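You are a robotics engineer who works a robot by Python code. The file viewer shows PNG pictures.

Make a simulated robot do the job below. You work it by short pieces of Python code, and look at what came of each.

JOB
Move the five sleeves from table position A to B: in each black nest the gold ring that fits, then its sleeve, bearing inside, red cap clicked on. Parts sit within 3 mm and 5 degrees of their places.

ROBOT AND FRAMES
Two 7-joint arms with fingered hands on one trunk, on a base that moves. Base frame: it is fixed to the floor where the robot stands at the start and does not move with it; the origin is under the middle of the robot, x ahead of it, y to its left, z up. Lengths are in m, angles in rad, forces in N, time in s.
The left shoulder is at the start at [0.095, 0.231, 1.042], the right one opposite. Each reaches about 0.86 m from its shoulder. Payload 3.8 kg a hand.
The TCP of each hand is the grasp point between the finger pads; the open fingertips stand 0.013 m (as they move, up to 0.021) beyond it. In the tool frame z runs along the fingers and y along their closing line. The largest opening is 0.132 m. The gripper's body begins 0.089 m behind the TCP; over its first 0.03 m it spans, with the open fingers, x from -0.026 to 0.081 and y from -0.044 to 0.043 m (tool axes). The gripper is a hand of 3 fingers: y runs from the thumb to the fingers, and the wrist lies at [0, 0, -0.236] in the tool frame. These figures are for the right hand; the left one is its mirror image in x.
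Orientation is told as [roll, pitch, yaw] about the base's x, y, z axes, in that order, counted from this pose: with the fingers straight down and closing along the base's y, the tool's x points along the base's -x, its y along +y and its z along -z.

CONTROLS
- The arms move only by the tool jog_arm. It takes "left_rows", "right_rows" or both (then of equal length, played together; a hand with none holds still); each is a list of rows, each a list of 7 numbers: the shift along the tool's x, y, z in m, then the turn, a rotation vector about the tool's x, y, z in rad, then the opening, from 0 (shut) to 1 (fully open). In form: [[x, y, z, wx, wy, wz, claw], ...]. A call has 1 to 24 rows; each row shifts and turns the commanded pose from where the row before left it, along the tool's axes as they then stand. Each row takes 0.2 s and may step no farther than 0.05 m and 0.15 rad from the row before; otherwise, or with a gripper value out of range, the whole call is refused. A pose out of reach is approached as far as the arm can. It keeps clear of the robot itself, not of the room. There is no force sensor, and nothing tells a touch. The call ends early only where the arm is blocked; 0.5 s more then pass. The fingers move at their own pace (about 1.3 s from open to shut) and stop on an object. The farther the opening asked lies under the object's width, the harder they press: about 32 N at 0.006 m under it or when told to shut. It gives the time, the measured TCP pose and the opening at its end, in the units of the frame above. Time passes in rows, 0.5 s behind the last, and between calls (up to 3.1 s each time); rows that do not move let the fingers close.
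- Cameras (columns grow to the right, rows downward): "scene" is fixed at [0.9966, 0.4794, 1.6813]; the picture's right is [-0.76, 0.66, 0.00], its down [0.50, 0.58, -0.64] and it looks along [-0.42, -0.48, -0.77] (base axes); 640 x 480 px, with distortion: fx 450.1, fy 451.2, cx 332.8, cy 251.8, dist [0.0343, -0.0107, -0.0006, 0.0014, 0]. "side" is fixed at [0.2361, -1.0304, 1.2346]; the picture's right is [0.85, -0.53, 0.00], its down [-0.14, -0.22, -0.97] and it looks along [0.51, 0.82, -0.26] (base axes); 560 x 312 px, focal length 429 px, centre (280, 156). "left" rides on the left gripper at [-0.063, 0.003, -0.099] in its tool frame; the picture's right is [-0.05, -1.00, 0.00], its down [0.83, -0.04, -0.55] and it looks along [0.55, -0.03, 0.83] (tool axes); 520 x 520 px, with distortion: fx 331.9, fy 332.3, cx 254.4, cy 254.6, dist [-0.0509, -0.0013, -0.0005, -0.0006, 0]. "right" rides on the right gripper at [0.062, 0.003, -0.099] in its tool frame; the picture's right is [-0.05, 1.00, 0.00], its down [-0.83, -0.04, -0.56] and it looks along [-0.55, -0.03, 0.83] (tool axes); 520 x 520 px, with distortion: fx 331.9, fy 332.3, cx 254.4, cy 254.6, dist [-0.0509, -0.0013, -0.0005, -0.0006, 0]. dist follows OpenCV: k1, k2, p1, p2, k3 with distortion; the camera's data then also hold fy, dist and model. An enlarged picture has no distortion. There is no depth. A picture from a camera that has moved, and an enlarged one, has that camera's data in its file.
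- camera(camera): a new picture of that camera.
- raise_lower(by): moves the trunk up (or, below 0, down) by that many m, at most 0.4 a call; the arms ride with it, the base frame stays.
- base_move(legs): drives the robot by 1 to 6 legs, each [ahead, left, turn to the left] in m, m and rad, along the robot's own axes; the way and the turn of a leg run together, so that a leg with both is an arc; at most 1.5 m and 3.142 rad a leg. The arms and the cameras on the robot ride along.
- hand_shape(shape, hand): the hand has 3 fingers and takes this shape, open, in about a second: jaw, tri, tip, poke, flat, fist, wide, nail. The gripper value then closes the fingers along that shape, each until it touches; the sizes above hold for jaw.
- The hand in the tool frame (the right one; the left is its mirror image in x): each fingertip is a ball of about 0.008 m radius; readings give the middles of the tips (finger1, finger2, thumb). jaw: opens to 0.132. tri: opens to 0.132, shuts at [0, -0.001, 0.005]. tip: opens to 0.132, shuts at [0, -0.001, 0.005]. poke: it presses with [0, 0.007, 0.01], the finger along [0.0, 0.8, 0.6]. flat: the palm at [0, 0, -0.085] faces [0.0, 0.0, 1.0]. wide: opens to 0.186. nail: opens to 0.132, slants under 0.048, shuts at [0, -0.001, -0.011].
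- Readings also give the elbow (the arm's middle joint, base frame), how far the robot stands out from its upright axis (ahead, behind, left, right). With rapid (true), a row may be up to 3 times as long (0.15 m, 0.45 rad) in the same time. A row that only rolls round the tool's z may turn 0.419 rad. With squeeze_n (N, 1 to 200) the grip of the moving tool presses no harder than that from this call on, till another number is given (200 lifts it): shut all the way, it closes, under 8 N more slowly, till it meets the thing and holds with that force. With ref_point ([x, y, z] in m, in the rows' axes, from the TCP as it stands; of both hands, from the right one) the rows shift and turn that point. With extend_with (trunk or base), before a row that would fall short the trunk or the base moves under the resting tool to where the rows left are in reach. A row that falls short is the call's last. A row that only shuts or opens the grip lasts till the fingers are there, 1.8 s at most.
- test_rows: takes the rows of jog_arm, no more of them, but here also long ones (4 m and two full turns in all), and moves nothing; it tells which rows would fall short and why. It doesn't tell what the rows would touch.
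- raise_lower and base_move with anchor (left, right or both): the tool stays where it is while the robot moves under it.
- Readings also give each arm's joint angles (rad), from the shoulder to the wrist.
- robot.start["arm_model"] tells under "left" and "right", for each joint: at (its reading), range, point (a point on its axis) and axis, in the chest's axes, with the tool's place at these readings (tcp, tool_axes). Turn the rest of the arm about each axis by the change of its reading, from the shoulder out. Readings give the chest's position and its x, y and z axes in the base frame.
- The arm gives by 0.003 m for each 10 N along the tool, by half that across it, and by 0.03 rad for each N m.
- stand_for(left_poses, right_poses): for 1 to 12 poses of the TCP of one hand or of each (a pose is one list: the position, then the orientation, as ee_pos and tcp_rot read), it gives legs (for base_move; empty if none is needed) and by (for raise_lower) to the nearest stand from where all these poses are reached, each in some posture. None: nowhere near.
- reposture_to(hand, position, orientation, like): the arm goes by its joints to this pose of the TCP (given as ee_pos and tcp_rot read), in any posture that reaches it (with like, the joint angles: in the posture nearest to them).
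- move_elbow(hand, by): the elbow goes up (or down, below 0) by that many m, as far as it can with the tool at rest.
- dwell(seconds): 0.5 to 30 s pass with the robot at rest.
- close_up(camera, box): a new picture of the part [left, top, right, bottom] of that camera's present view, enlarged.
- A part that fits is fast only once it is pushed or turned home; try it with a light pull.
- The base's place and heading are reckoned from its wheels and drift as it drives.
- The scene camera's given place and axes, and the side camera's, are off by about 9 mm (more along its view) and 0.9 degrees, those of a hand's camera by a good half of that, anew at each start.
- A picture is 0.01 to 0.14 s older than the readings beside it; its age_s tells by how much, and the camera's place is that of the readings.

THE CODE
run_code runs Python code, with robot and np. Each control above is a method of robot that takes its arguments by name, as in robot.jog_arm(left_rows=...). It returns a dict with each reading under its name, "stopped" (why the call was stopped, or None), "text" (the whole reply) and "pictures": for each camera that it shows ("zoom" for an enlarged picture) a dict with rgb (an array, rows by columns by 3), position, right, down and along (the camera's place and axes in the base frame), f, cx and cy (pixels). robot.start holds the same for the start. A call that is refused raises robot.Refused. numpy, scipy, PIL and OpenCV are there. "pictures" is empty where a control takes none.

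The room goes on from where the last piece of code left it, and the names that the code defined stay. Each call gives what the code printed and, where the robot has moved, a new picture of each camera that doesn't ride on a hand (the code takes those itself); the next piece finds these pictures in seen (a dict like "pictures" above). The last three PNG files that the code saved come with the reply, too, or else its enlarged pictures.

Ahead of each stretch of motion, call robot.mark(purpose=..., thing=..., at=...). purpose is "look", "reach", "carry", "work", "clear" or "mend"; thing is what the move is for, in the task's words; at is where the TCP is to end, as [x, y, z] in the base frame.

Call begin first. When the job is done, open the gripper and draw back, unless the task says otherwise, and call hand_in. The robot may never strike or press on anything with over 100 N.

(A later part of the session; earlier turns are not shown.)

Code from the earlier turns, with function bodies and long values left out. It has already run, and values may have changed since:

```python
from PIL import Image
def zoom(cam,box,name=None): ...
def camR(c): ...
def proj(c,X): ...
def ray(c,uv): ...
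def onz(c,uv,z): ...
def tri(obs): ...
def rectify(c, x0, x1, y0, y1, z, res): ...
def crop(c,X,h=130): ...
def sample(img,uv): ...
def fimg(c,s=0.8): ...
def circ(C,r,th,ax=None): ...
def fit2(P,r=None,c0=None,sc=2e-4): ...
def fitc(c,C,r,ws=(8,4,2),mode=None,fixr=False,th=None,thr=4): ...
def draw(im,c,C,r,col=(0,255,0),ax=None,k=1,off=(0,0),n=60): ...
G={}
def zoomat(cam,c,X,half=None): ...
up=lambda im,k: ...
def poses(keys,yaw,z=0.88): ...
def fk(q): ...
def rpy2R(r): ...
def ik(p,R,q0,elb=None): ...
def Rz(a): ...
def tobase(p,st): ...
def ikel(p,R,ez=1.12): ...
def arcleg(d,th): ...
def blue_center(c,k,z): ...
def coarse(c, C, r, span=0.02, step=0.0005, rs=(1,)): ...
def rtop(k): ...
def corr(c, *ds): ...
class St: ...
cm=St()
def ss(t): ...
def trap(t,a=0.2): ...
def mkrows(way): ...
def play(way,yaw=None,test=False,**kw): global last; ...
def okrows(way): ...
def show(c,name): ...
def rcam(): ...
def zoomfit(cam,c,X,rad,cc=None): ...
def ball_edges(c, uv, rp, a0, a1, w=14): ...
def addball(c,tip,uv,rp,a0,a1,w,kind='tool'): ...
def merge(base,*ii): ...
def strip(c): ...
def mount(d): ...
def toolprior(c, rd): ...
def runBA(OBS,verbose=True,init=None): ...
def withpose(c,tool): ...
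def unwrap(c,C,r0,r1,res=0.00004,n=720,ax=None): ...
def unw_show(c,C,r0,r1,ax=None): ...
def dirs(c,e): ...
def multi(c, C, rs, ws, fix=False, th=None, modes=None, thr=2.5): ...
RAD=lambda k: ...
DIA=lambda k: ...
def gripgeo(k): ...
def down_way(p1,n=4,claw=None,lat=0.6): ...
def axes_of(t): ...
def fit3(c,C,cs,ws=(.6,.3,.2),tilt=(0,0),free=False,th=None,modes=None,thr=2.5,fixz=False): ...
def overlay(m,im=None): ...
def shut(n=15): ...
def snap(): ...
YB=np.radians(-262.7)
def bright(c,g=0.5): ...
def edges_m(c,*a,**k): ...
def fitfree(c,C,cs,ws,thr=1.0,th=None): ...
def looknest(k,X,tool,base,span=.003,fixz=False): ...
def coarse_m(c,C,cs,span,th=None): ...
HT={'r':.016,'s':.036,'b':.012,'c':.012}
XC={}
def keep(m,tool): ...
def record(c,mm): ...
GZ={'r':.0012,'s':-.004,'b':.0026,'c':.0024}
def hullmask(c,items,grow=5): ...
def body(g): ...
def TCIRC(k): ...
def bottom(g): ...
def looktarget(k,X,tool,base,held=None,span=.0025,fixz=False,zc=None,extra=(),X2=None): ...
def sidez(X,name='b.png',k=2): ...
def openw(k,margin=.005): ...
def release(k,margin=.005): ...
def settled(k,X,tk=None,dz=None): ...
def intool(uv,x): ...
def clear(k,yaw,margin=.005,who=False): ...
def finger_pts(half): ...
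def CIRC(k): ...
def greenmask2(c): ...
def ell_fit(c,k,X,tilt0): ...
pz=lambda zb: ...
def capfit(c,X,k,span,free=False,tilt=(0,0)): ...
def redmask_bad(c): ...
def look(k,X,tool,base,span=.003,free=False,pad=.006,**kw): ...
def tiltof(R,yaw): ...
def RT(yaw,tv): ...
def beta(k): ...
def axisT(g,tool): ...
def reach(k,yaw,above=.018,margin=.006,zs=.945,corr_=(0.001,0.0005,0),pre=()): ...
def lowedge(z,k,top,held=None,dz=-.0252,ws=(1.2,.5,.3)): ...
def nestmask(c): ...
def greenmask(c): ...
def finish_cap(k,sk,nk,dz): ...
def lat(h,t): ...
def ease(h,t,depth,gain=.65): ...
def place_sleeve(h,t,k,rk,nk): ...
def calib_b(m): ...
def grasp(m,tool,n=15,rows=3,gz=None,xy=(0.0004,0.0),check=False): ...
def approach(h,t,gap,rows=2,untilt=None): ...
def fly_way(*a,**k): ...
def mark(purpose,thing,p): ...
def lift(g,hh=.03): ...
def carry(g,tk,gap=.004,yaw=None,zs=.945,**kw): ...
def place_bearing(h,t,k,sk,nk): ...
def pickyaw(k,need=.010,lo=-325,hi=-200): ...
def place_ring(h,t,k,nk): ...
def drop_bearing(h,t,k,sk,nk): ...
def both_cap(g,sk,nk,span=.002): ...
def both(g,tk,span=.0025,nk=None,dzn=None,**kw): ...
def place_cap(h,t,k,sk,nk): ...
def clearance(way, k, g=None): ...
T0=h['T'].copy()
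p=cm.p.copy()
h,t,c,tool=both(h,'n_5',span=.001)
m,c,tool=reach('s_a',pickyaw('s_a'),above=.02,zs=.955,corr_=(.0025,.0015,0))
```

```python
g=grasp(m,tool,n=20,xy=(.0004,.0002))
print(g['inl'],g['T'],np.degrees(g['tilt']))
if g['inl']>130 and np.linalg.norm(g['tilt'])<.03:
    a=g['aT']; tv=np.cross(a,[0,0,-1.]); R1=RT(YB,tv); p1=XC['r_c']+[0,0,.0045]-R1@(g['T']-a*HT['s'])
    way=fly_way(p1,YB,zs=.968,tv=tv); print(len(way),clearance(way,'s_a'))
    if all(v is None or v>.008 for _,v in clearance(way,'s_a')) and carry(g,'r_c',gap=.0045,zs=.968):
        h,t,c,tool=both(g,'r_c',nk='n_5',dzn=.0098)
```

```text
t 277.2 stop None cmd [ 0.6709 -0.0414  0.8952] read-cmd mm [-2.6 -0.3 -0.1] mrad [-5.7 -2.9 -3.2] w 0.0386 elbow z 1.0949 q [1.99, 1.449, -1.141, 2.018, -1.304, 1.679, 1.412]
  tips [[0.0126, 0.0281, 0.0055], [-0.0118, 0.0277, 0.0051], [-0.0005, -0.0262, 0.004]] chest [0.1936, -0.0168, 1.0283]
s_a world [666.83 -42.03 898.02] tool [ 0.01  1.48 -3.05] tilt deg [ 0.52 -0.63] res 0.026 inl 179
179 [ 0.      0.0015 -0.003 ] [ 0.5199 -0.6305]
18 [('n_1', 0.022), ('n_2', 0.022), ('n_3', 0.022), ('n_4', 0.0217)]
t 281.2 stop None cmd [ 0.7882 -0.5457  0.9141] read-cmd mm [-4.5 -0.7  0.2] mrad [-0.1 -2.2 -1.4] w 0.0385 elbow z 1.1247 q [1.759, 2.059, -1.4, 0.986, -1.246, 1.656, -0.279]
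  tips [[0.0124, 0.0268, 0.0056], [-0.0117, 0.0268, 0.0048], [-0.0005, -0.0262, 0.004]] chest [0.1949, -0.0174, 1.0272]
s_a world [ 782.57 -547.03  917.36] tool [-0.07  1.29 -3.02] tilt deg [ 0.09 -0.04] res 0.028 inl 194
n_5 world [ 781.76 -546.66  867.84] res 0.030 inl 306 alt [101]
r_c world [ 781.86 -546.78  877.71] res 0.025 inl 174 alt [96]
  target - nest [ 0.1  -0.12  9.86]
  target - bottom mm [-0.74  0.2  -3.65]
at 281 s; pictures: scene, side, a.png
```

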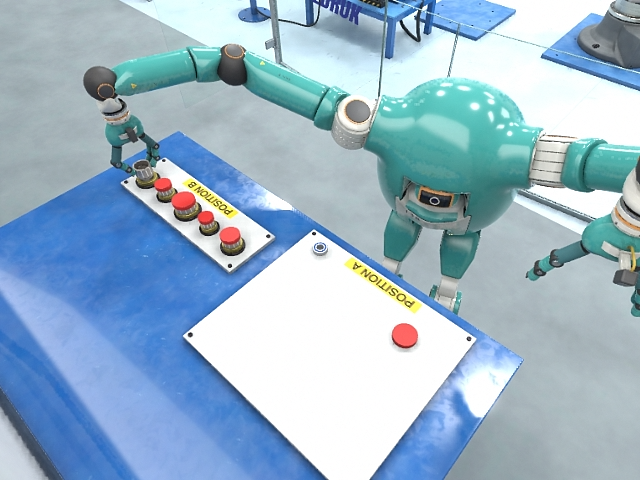

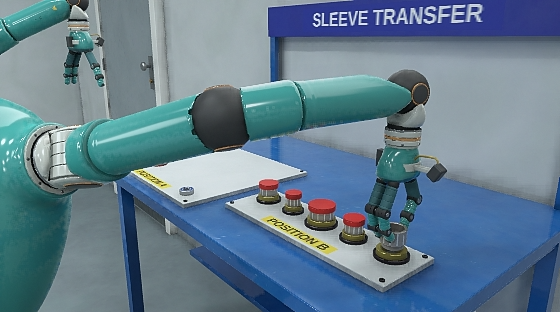

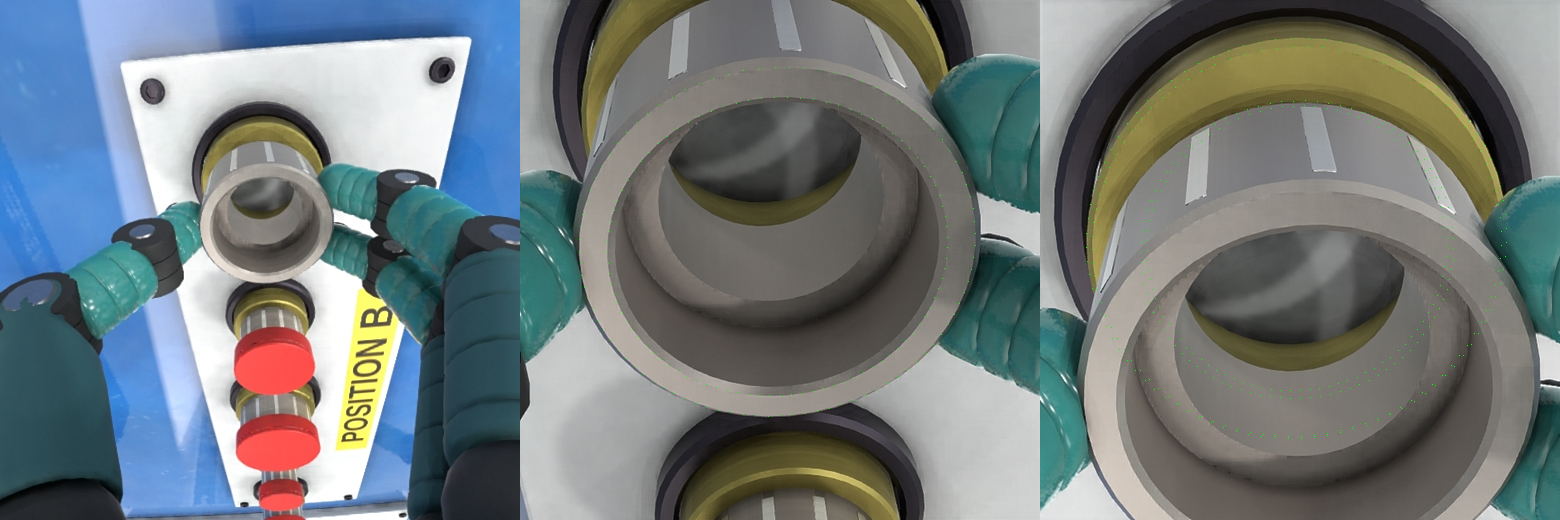

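```python
h,t,ok=place_sleeve(h,t,'s_a','r_c','n_5'); print(ok); z=sidez(XC['n_5']+[0,0,.02])
```

```text
t 282.0 stop None cmd [ 0.7876 -0.5456  0.9108] read-cmd mm [-4.4 -1.8  0.3] mrad [ 0.1 -3.1 -1.4] w 0.0385 elbow z 1.1226 q [1.756, 2.066, -1.408, 1.0, -1.237, 1.642, -0.274]
  tips [[0.0124, 0.0268, 0.0056], [-0.0117, 0.0268, 0.0048], [-0.0005, -0.0262, 0.004]] chest [0.195, -0.0174, 1.0272]
s_a world [ 782.47 -547.36  914.8 ] tool [-0.07  1.29 -3.03] tilt deg [ 0.04 -0.05] res 0.027 inl 190
n_5 world [ 782.9  -547.1   868.07] res 0.030 inl 296 alt [91]
r_c world [ 783.   -547.23  877.89] res 0.021 inl 177 alt [95]
  target - nest [ 0.1  -0.13  9.82]
  target - bottom mm [ 0.5   0.1  -0.91]
t 282.8 stop None cmd [ 0.788  -0.5455  0.9068] read-cmd mm [-4.7 -2.4  1. ] mrad [ 0.1 -3.1 -1.4] w 0.0385 elbow z 1.1226 q [1.749, 2.066, -1.421, 1.004, -1.225, 1.627, -0.278]
  tips [[0.0124, 0.0268, 0.0056], [-0.0117, 0.0268, 0.0048], [-0.0005, -0.0262, 0.004]] chest [0.1949, -0.0174, 1.0272]
s_a world [ 781.76 -548.74  910.75] tool [-0.03  1.26 -3.06] tilt deg [ 0.36 -0.02] res 0.026 inl 192
n_5 world [ 781.95 -547.6   868.37] res 0.030 inl 291 alt [115]
r_c world [ 781.81 -548.23  878.17] res 0.024 inl 169 alt [96]
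  target - nest [-0.14 -0.62  9.8 ]
  target - bottom mm [0.03 0.29 3.42]
  slip [ 0.04 -0.03 -0.03]
t 283.6 stop None cmd [ 0.788  -0.5455  0.9007] read-cmd mm [-5.8 -2.4  0. ] mrad [ 0.1 -3.1 -1.4] w 0.0385 elbow z 1.1237 q [1.742, 2.068, -1.436, 1.011, -1.211, 1.609, -0.276]
  tips [[0.0124, 0.0268, 0.0056], [-0.0117, 0.0268, 0.0048], [-0.0005, -0.0262, 0.004]] chest [0.1949, -0.0174, 1.0272]
t 284.7 stop None cmd [ 0.788  -0.5455  0.9007] read-cmd mm [-5.9 -2.5  0. ] mrad [ 0.1 -3.1 -1.4] w 0.0537 elbow z 1.1237 q [1.742, 2.068, -1.436, 1.012, -1.213, 1.607, -0.276]
  tips [[0.0122, 0.0349, 0.005], [-0.0115, 0.0346, 0.0051], [-0.0003, -0.0359, 0.0043]] chest [0.1949, -0.0174, 1.0272]
s_a world [ 781.85 -548.52  903.85] tool [-0.17  0.97 -2.23] tilt deg [-0.   0.1] res 0.024 inl 190
n_5 world [ 781.97 -547.38  868.01] res 0.031 inl 326 alt [114]
  part top - target top mm [-0.12 -1.14 35.84]
True
at 285 s; pictures: scene, side, a.png, b.png
```

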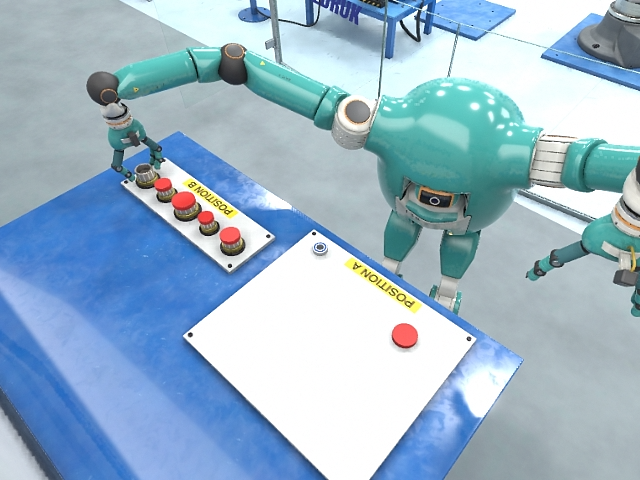

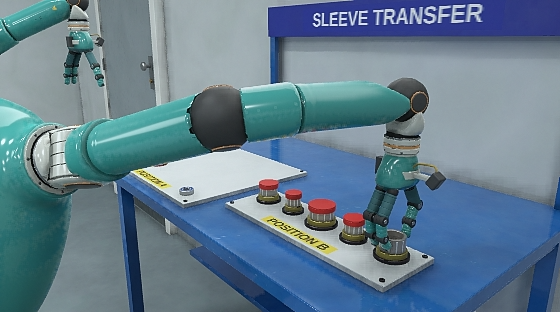

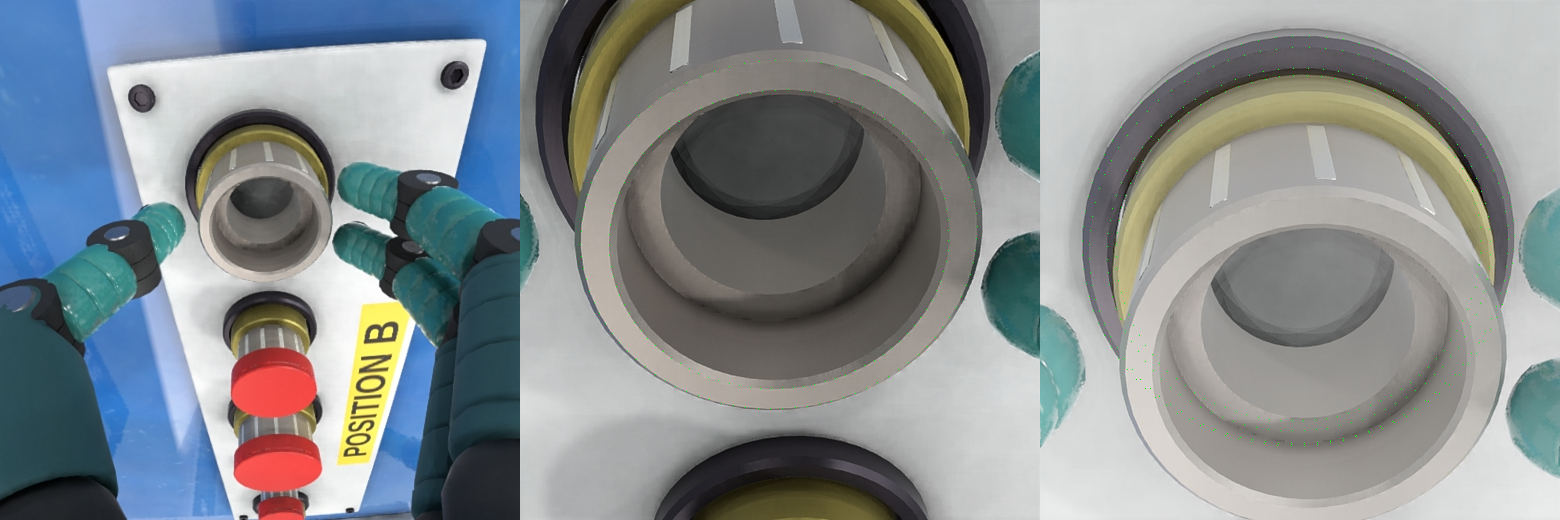

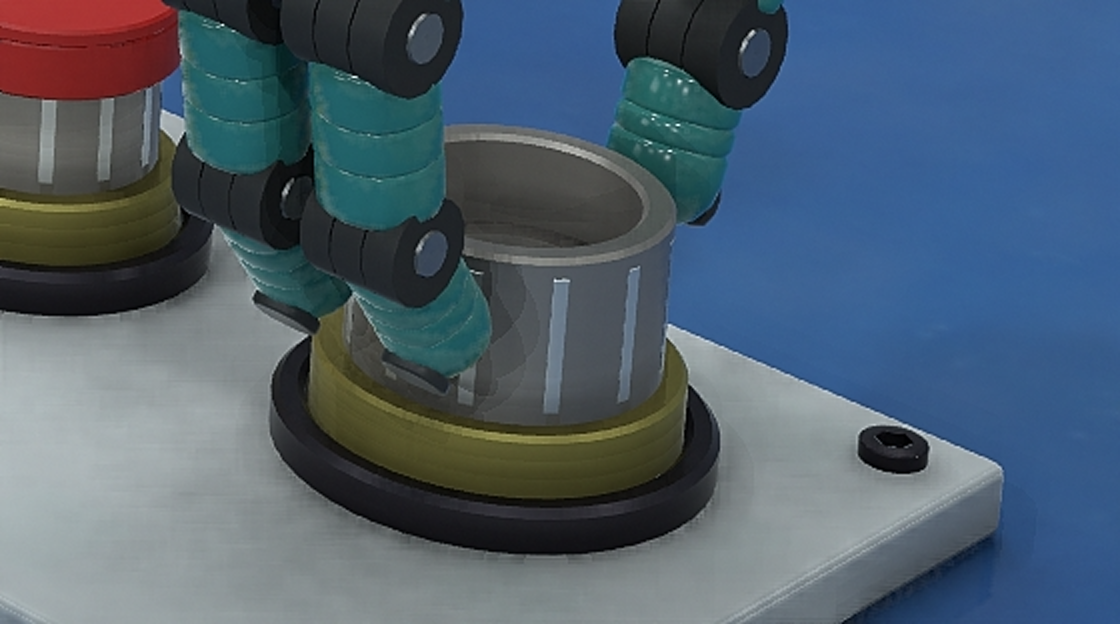

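```python
res=reach('b_a',pickyaw('b_a'),zs=.955,corr_=(.0042,.0008,.001))
if res: m,c,tool=res; calib_b(m)
```

```text
yaw -265 (np.float64(0.2501810895455534), 'c_d')
t 288.8 stop None cmd [ 0.5873 -0.0523  0.8959] read-cmd mm [-4.  -0.6  0.1] mrad [-3.2  1.3 -1.2] w 0.0466 elbow z 1.0987 q [2.016, 1.501, -1.087, 2.304, -1.204, 1.644, 1.658]
  tips [[0.0123, 0.0316, 0.0048], [-0.0116, 0.0315, 0.0048], [0.0004, -0.0322, 0.004]] chest [0.1945, -0.0177, 1.0249]
b_a world [583.27 -52.45 874.21] tool [-1.36 -0.73 21.45] tilt deg [0. 0.] res 0.013 inl 120
  map err [0.16 0.63 0.5 ] cmd-frame err [4.15 2.09 0.74]
[583.27 -52.44 874.21] [15.39 17.28 11.06  9.18] res 0.012 [240, 199, 240, 229]
at 289 s; pictures: scene, side, a.png
```

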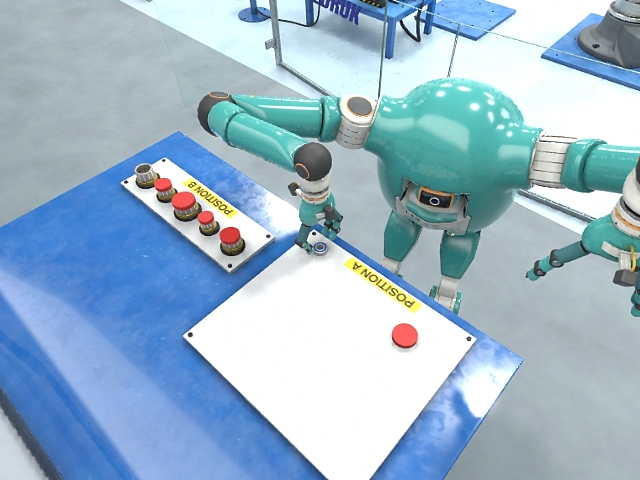

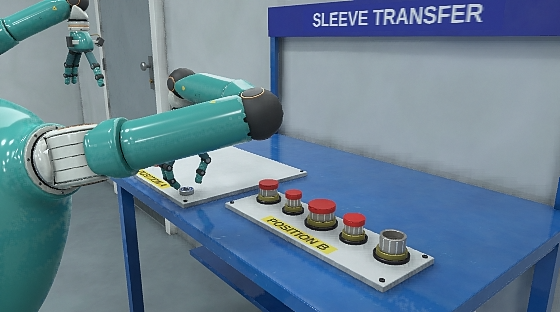

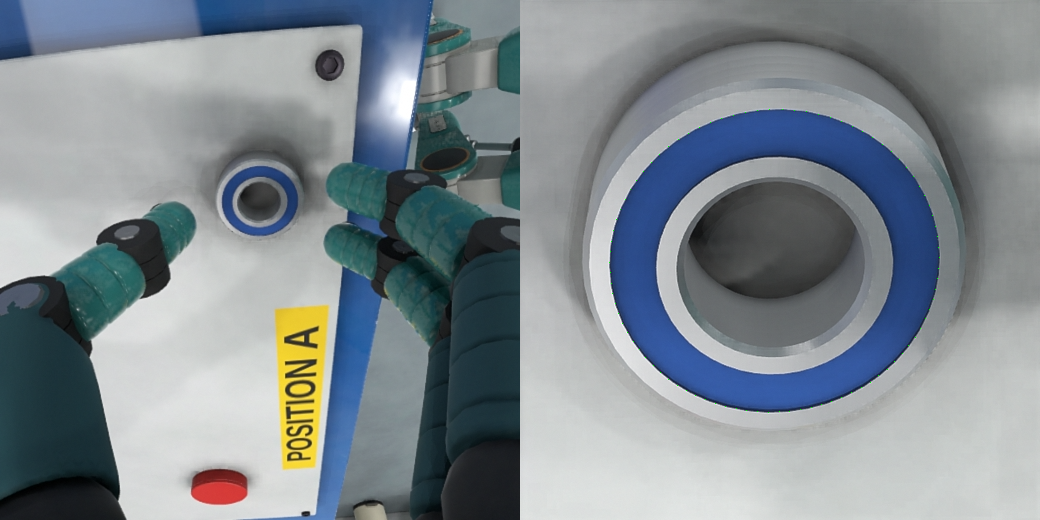

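```python
g=grasp(m,tool,n=8,xy=(.0006,.0003),check=True,gz=.0022); g=lift(g)
```

```text
t 289.8 stop None cmd [ 0.5875 -0.0503  0.8766] read-cmd mm [-3.5  0.1  0.7] mrad [-6.2  1.  -5.2] w 0.0469 elbow z 1.0922 q [1.974, 1.489, -1.105, 2.316, -1.258, 1.611, 1.665]
  tips [[0.0123, 0.0316, 0.0048], [-0.0116, 0.0315, 0.0048], [0.0004, -0.0322, 0.004]] chest [0.1945, -0.0177, 1.0249]
b_a world [583.56 -52.39 874.43] tool [1.37 1.15 2.51] tilt deg [0. 0.] res 0.010 inl 392
t 291.1 stop None cmd [ 0.5875 -0.0503  0.8766] read-cmd mm [-3.9 -0.1  0.8] mrad [-3.2  1.3 -0.2] w 0.0321 elbow z 1.0917 q [1.974, 1.489, -1.105, 2.318, -1.257, 1.611, 1.665]
  tips [[0.0126, 0.0225, 0.0053], [-0.0113, 0.0218, 0.0059], [0.0, -0.0261, 0.0045]] chest [0.1944, -0.0177, 1.0248]
b_a world [585.73 -51.97 874.45] tool [ 1.14 -1.49  2.55] tilt deg [ 0.05 -0.  ] res 0.012 inl 413
t 292.2 stop None cmd [ 0.5875 -0.0503  0.9066] read-cmd mm [-4.4 -1.2  0.7] mrad [-3.2  1.3 -3.2] w 0.0296 elbow z 1.1024 q [2.028, 1.487, -1.063, 2.286, -1.182, 1.672, 1.665]
  tips [[0.0121, 0.0207, 0.0059], [-0.0113, 0.0218, 0.0059], [-0.0003, -0.0246, 0.0049]] chest [0.1945, -0.0176, 1.0248]
b_a world [583.44 -52.1  903.63] tool [ 0.69 -0.71  3.02] tilt deg [0.51 0.34] res 0.013 inl 400
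  lift slip [-0.45  0.78  0.47]
at 292 s; pictures: scene, side, a.png
```

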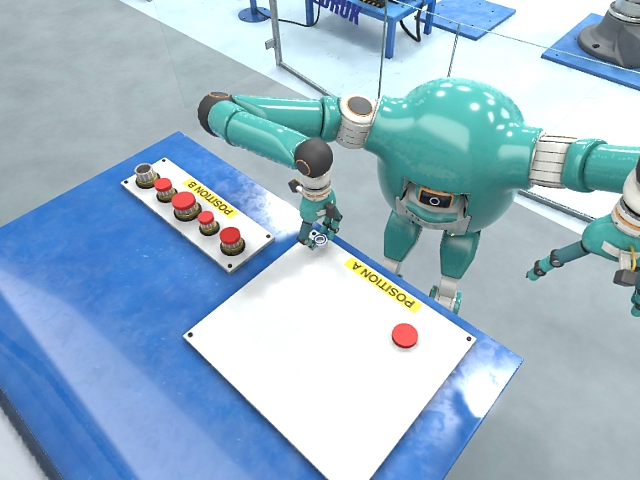

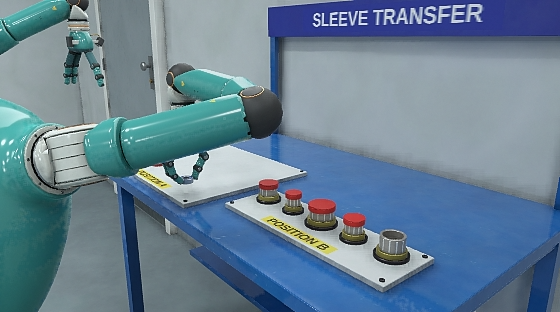

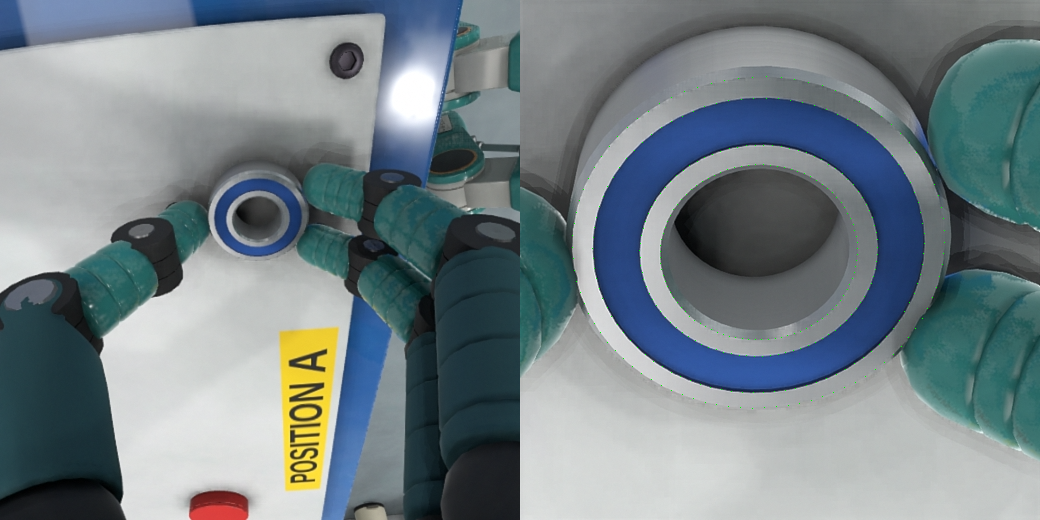

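```python
c,tool=snap(); q=axisT(look('b_a',tool[0]+tool[1]@g['T'],tool,c,free=True,span=.0015),tool); print('creep',(q['T']-g['T'])*1000)
Image.fromarray(np.hstack([c['rgb'],overlay(q)])).save('a.png')
if abs(q['T']-g['T']).max()<.0002:
    g=q
    a=g['aT']; tv=np.cross(a,[0,0,-1.]); R1=RT(YB,tv); p1=XC['s_a']+[0,0,.004]-R1@(g['T']-a*HT['b'])
    way=fly_way(p1,YB,zs=.95,tv=tv,h0=.7,nu=2.5); print(len(way),clearance(way,'b_a'))
    if carry(g,'s_a',gap=.004,zs=.95,h0=.7,nu=2.5): h,t,c,tool=both(g,'s_a',nk='n_5',dzn=.0359)
```

```text
b_a world [583.44 -52.11 903.66] tool [ 0.7  -0.71  3.  ] tilt deg [0.45 0.35] res 0.013 inl 398
creep [ 0.0139 -0.0015 -0.0282]
17 [('n_1', None), ('n_2', None), ('n_3', 0.028), ('n_4', 0.0279)]
t 296.0 stop None cmd [ 0.7863 -0.5448  0.9219] read-cmd mm [-4.8 -1.1 -0.2] mrad [-5.1 -0.2 -3.4] w 0.0288 elbow z 1.1211 q [1.775, 2.072, -1.388, 0.998, -1.264, 1.67, -0.271]
  tips [[0.0121, 0.0207, 0.0059], [-0.0113, 0.0218, 0.0059], [-0.0003, -0.0246, 0.0049]] chest [0.1953, -0.0173, 1.0268]
b_a world [ 782.53 -547.22  918.9 ] tool [ 0.53 -0.79  3.23] tilt deg [-1.33 -1.86] res 0.014 inl 417
n_5 world [ 781.89 -546.41  867.52] res 0.032 inl 297 alt [115]
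s_a world [ 781.78 -547.55  903.35] res 0.023 inl 270 alt [113]
  target - nest [-0.11 -1.14 35.84]
  target - bottom mm [-1.14 -0.05 -3.55]
at 296 s; pictures: scene, side, a.png
```

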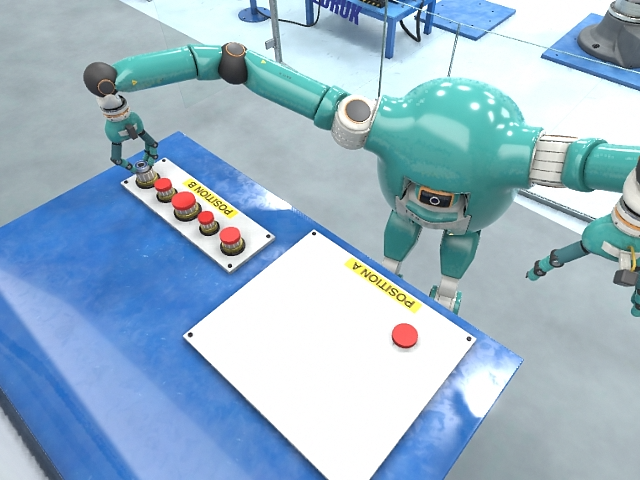

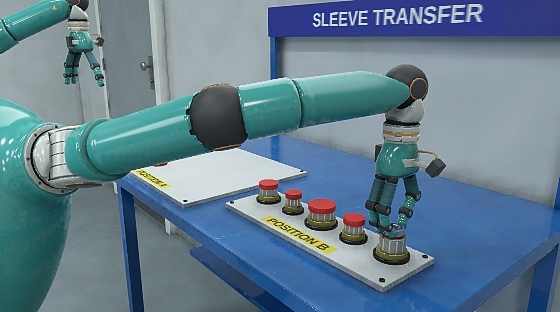

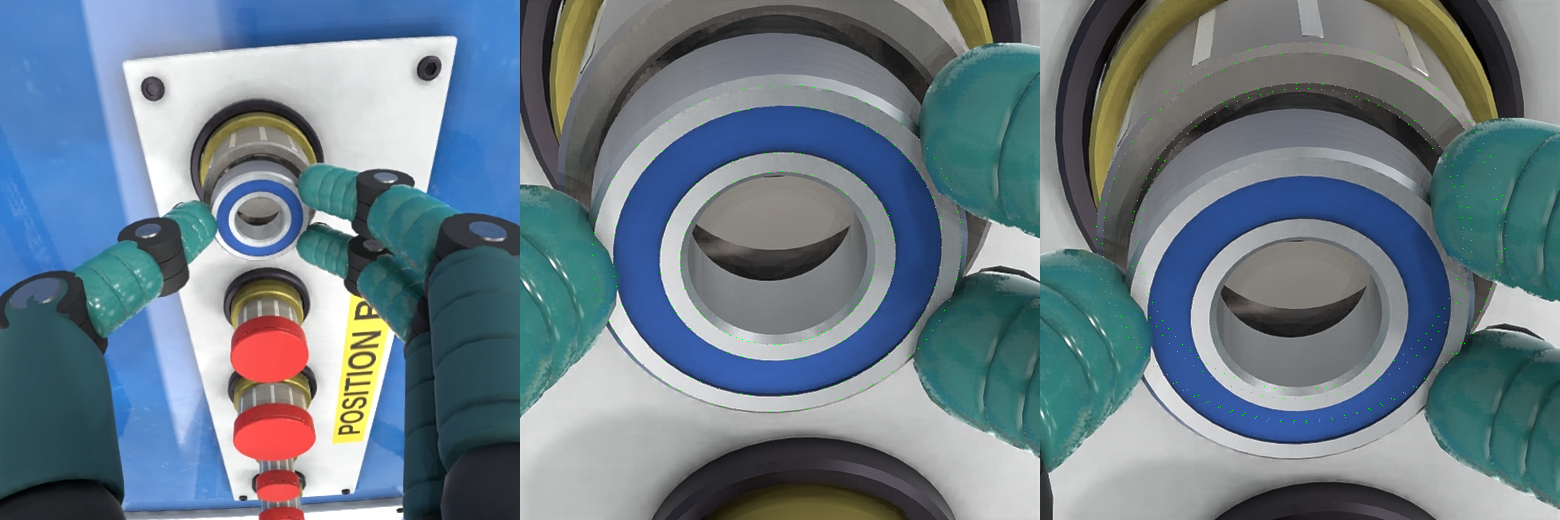

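```python
approach(h,t,.0007,untilt=True); T0=h['T'].copy(); h,t,c,tool=both(h,'s_a',span=.001,nk='n_5',dzn=.0359); print('slip',(h['T']-T0)*1000); z=sidez(XC['s_a'])
```

```text
t 296.6 stop None cmd [ 0.7859 -0.5452  0.9191] read-cmd mm [-4.3 -0.9  0.3] mrad [-2.7 -4.1 -3.3] w 0.0288 elbow z 1.1203 q [1.77, 2.037, -1.389, 0.927, -1.246, 1.709, -0.307]
  tips [[0.0121, 0.0207, 0.0059], [-0.0113, 0.0218, 0.0059], [-0.0003, -0.0246, 0.0049]] chest [0.1953, -0.0174, 1.0268]
b_a world [ 782.54 -546.45  916.16] tool [ 0.53 -0.81  3.21] tilt deg [ 0.2 -0.3] res 0.012 inl 419
n_5 world [ 782.28 -546.24  867.42] res 0.031 inl 315 alt [100]
s_a world [ 782.12 -547.34  903.22] res 0.024 inl 280 alt [113]
  target - nest [-0.17 -1.11 35.8 ]
  target - bottom mm [-0.48 -0.94 -0.93]
slip [-0.0038 -0.0108 -0.0113]
at 297 s; pictures: scene, side, a.png, b.png
```

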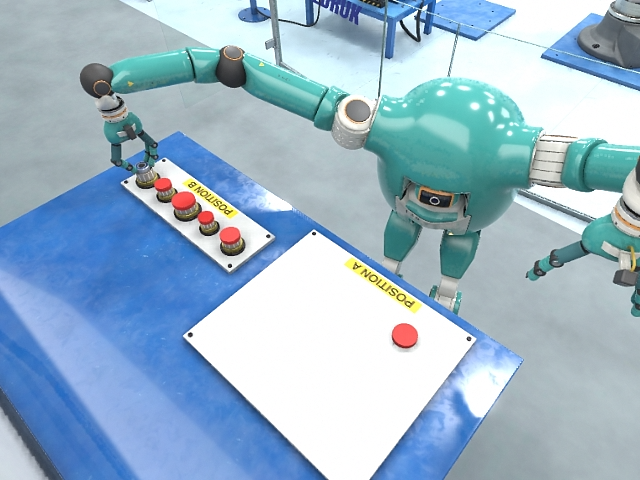

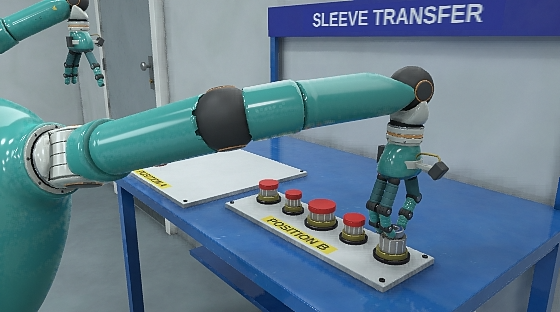

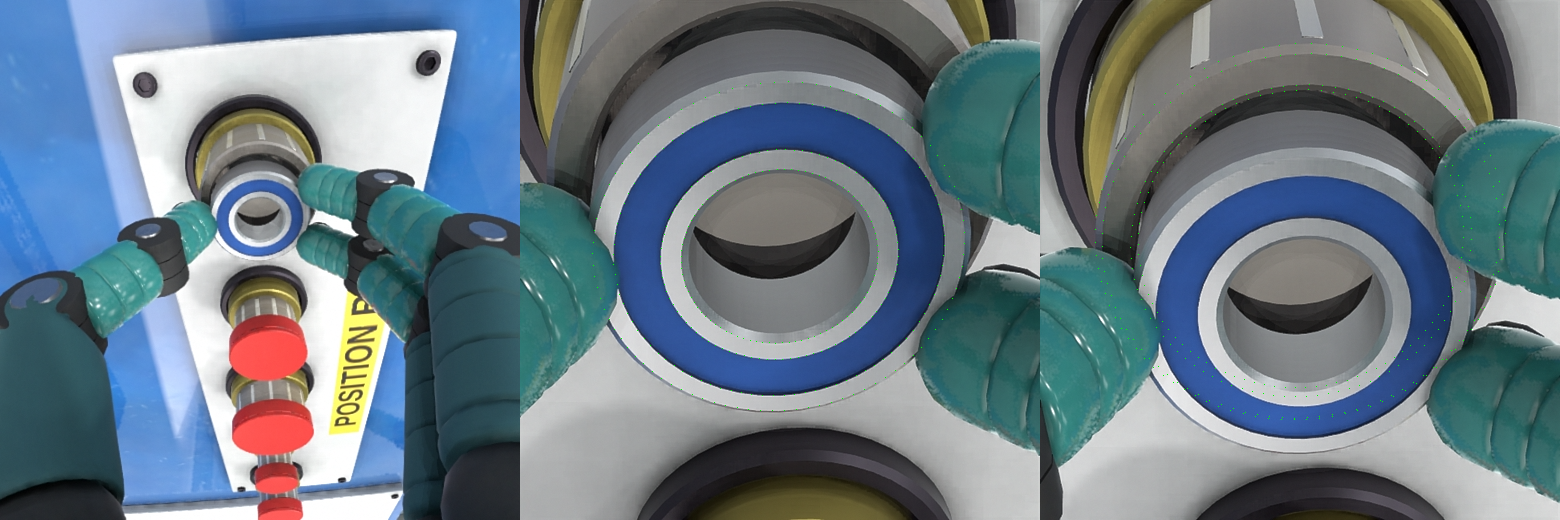

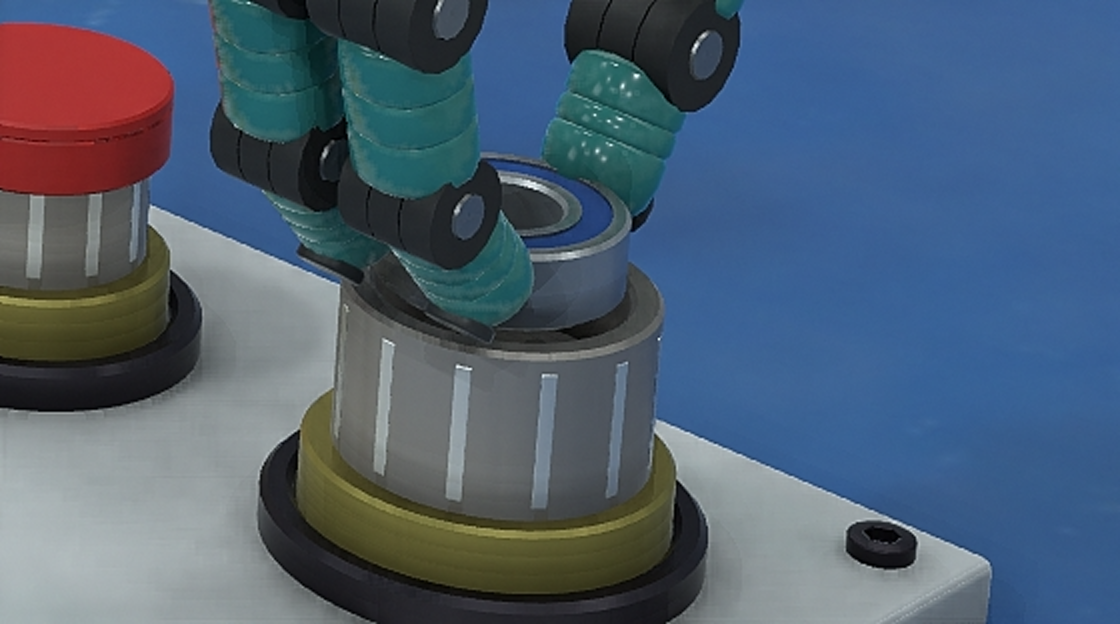

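```python
d=t['C']-bottom(h)
play([(cm.p+np.r_[d[:2]*.8,-.0005],cm.R,cm.claw)]); h,t,c,tool=both(h,'s_a',span=.0025,nk='n_5',dzn=.0359)
```

```text
t 297.0 stop None cmd [ 0.7855 -0.5459  0.9186] read-cmd mm [-4.4 -0.9  1.6] mrad [-2.7 -4.1 -3.3] w 0.0288 elbow z 1.1242 q [1.77, 2.039, -1.391, 0.93, -1.244, 1.705, -0.307]
  tips [[0.0121, 0.0207, 0.0059], [-0.0113, 0.0218, 0.0059], [-0.0003, -0.0246, 0.0049]] chest [0.1952, -0.0173, 1.0268]
b_a world [ 781.98 -547.67  916.63] tool [ 0.53 -0.8   3.2 ] tilt deg [ 0.1 -0.3] res 0.013 inl 416
n_5 world [ 782.28 -546.64  868.05] res 0.031 inl 316 alt [102]
s_a world [ 782.13 -547.73  903.84] res 0.025 inl 283 alt [97]
  target - nest [-0.15 -1.09 35.79]
  target - bottom mm [ 0.09 -0.08 -0.8 ]
at 297 s; pictures: scene, side, a.png
```

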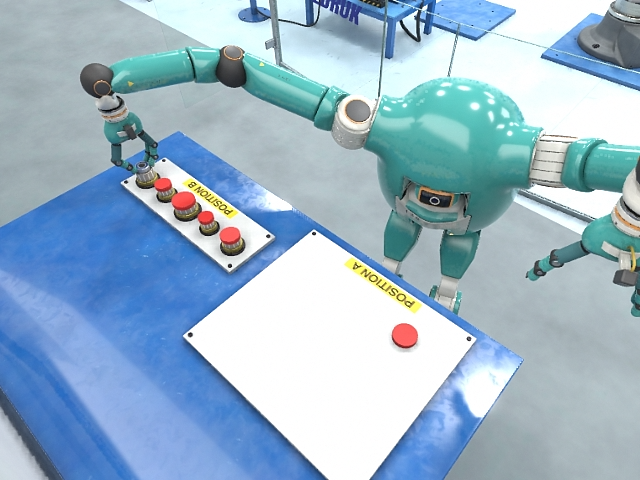

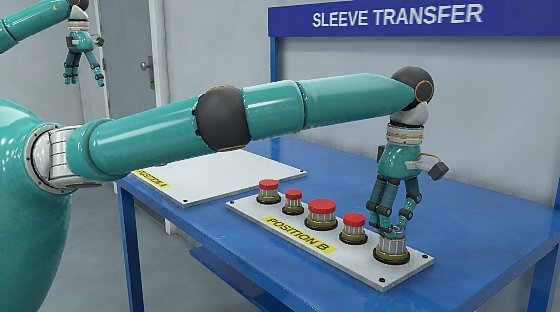

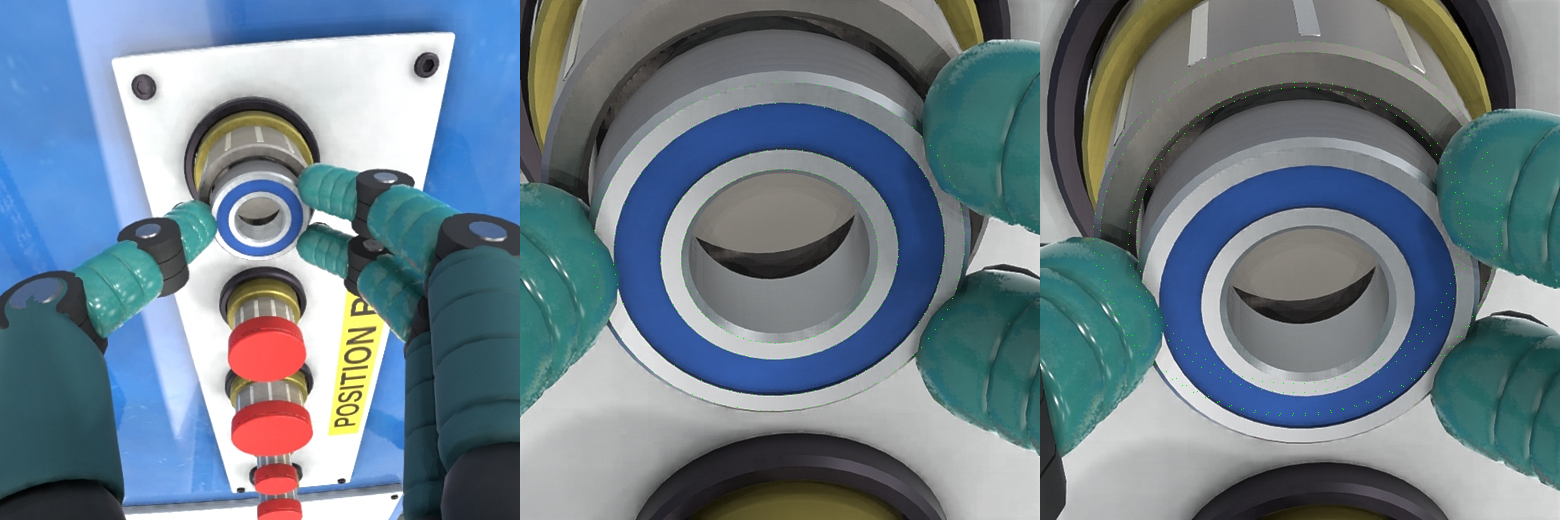

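```python
T0=h['T'].copy()
play([(cm.p+[0,0,-.0008],cm.R,cm.claw)]); h,t,c,tool=both(h,'s_a',span=.0025,nk='n_5',dzn=.0359); print('slip',(h['T']-T0)*1000)
if lat(h,t)<.0003 and (t['C']-bottom(h))[2]>-.0007 and np.degrees(np.linalg.norm(h['tilt']))<1:
    b,t,ok=drop_bearing(h,t,'b_a','s_a','n_5'); print(ok); z=sidez(XC['s_a'])
```

```text
t 297.5 stop None cmd [ 0.7855 -0.5459  0.9178] read-cmd mm [-4.5 -1.7  0.7] mrad [-2.7 -4.1 -3.3] w 0.0288 elbow z 1.1242 q [1.768, 2.039, -1.395, 0.932, -1.241, 1.702, -0.307]
  tips [[0.0121, 0.0207, 0.0059], [-0.0113, 0.0218, 0.0059], [-0.0003, -0.0246, 0.0049]] chest [0.1952, -0.0173, 1.0268]
b_a world [ 781.5  -547.96  914.69] tool [ 0.53 -0.8   3.21] tilt deg [ 0.18 -0.37] res 0.013 inl 416
n_5 world [ 781.82 -546.92  867.51] res 0.031 inl 312 alt [112]
s_a world [ 781.62 -548.05  903.26] res 0.022 inl 257 alt [83]
  target - nest [-0.21 -1.12 35.76]
  target - bottom mm [ 0.04 -0.12  0.57]
slip [-0.0063 -0.0013  0.012 ]
t 298.7 stop None cmd [ 0.7855 -0.5459  0.9178] read-cmd mm [-4.6 -1.8  1.1] mrad [-2.7 -4.1 -3.3] w 0.0415 elbow z 1.1242 q [1.768, 2.04, -1.395, 0.932, -1.241, 1.702, -0.307]
  tips [[0.0118, 0.0291, 0.0067], [-0.0125, 0.0289, 0.0052], [0.0004, -0.03, 0.004]] chest [0.1952, -0.0173, 1.0268]
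s_a world [ 781.62 -548.08  903.46] tool [ 0.77 -1.57 14.77] tilt deg [0.95 0.12] res 0.028 inl 119
b_a world [ 780.75 -548.9   904.71] tool [ 1.46 -0.55 13.56] tilt deg [ 2.25 -0.27] res 0.055 inl 99
bearing top - sleeve top [-0.87 -0.81  1.26]
False
at 299 s; pictures: scene, side, a.png, b.png
```

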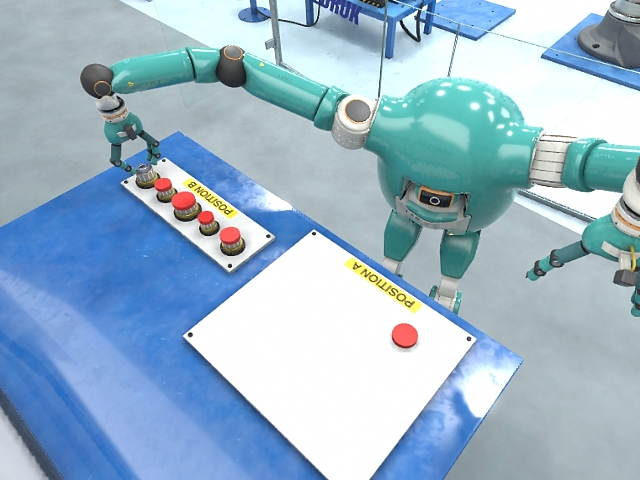

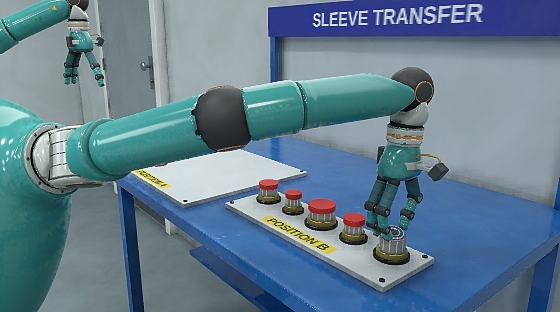

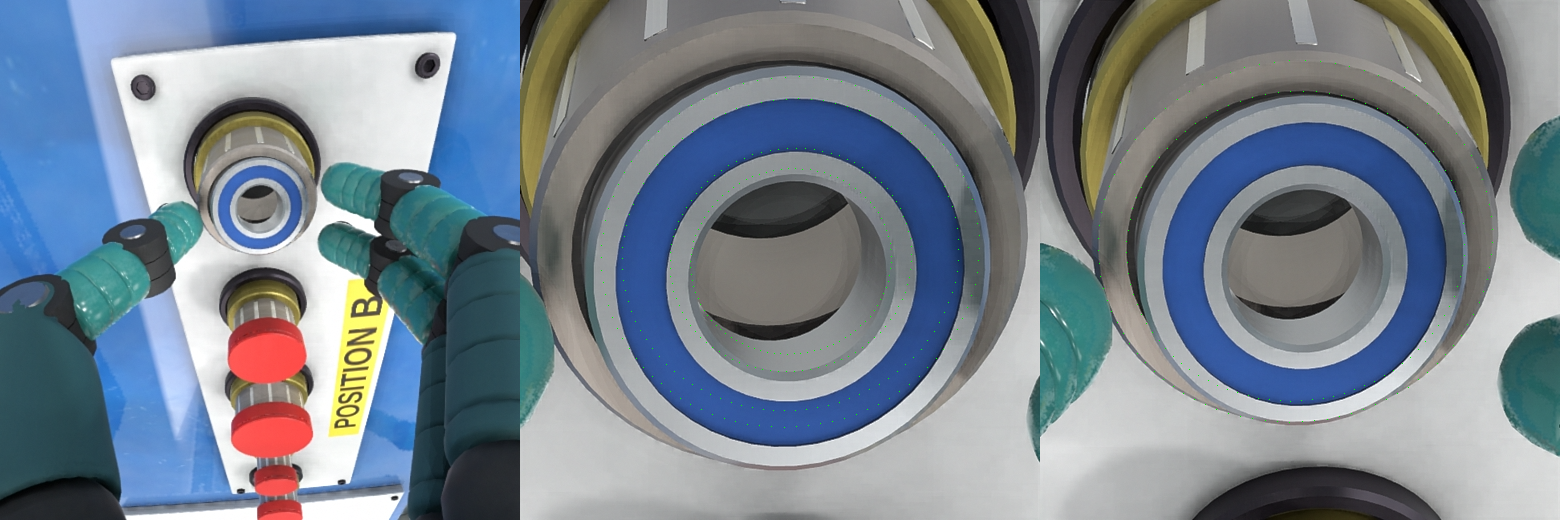

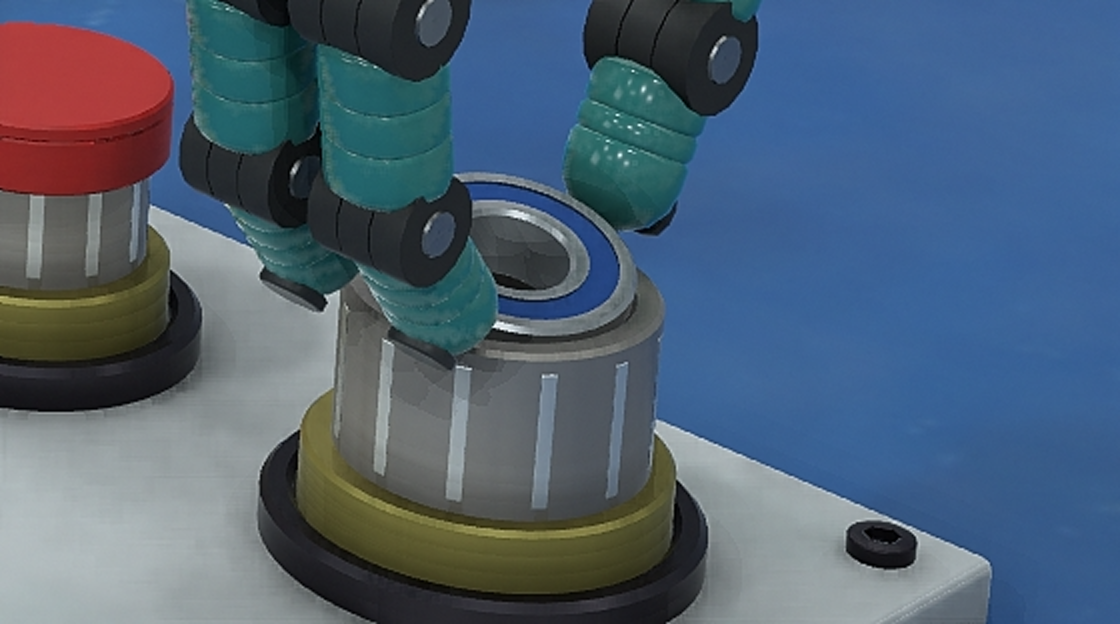

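```python
c,tool=snap(); X=tool[0]+XC['s_a']-cm.p
cz=withpose(zoomfit('right',c,X,RAD('s_a')+.006,withpose(c,tool)),tool); cz['bad']=greenmask2(cz)
cs=CIRC('b_a'); modes=[(1,.3,-.5),(-1,-1,-1),(-1,-.3,.5),(1,1,1)]
res=[]
for tx in np.radians([0,8,16]):
  for ty in np.radians([-16,-8,0]):
    for dz in (.003,.005):
      for dxy in ([0,0],[-.001,-.001]):
        try:
            mm=fit3(cz,X+[dxy[0],dxy[1],dz],cs,ws=(1.5,1.0,.6,.3,.2),tilt=(tx,ty),free=True,modes=modes); res.append(mm)
        except Exception as e: pass
res.sort(key=lambda m:-m['inl'])
for mm in res[:5]: print(np.round((mm['C']-X)*1000,2),np.round(np.degrees(mm['tilt']),2),mm['res'],mm['inl'])
bb=res[0]; bb['k']='b_a'
nn=looktarget('n_5',X-[0,0,.0358],tool,c,span=.002,extra=[[(X+[0,0,.008],RAD('s_a')+.002,None),(X-[0,0,.026],RAD('s_a')+.001,None)]])
print('axis',axes_of(bb['tilt'])[2], 'X',X,'rel nest',(bb['C']-nn['C'])*1000)
Image.fromarray(up(overlay(bb),2)).save('a.png')
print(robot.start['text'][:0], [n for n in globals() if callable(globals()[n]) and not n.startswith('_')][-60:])
```

```text
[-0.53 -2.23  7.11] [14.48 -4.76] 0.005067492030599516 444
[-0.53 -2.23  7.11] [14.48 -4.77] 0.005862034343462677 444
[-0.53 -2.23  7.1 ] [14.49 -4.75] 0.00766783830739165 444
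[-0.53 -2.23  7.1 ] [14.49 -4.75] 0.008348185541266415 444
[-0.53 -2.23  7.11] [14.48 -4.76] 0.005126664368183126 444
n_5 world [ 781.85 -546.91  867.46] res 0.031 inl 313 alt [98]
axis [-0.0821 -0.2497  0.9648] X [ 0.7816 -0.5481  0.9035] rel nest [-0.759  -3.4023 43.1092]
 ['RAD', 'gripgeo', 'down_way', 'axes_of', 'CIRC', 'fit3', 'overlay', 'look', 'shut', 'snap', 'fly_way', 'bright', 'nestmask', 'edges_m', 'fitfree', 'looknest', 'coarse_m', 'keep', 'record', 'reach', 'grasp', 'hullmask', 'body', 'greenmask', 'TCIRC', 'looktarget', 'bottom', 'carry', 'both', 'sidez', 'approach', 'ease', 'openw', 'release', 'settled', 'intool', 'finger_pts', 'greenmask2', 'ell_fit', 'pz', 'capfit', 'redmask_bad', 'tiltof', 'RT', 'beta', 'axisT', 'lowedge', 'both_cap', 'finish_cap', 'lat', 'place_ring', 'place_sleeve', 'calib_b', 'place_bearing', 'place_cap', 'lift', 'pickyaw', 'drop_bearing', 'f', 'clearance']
at 299 s; pictures: a.png
```

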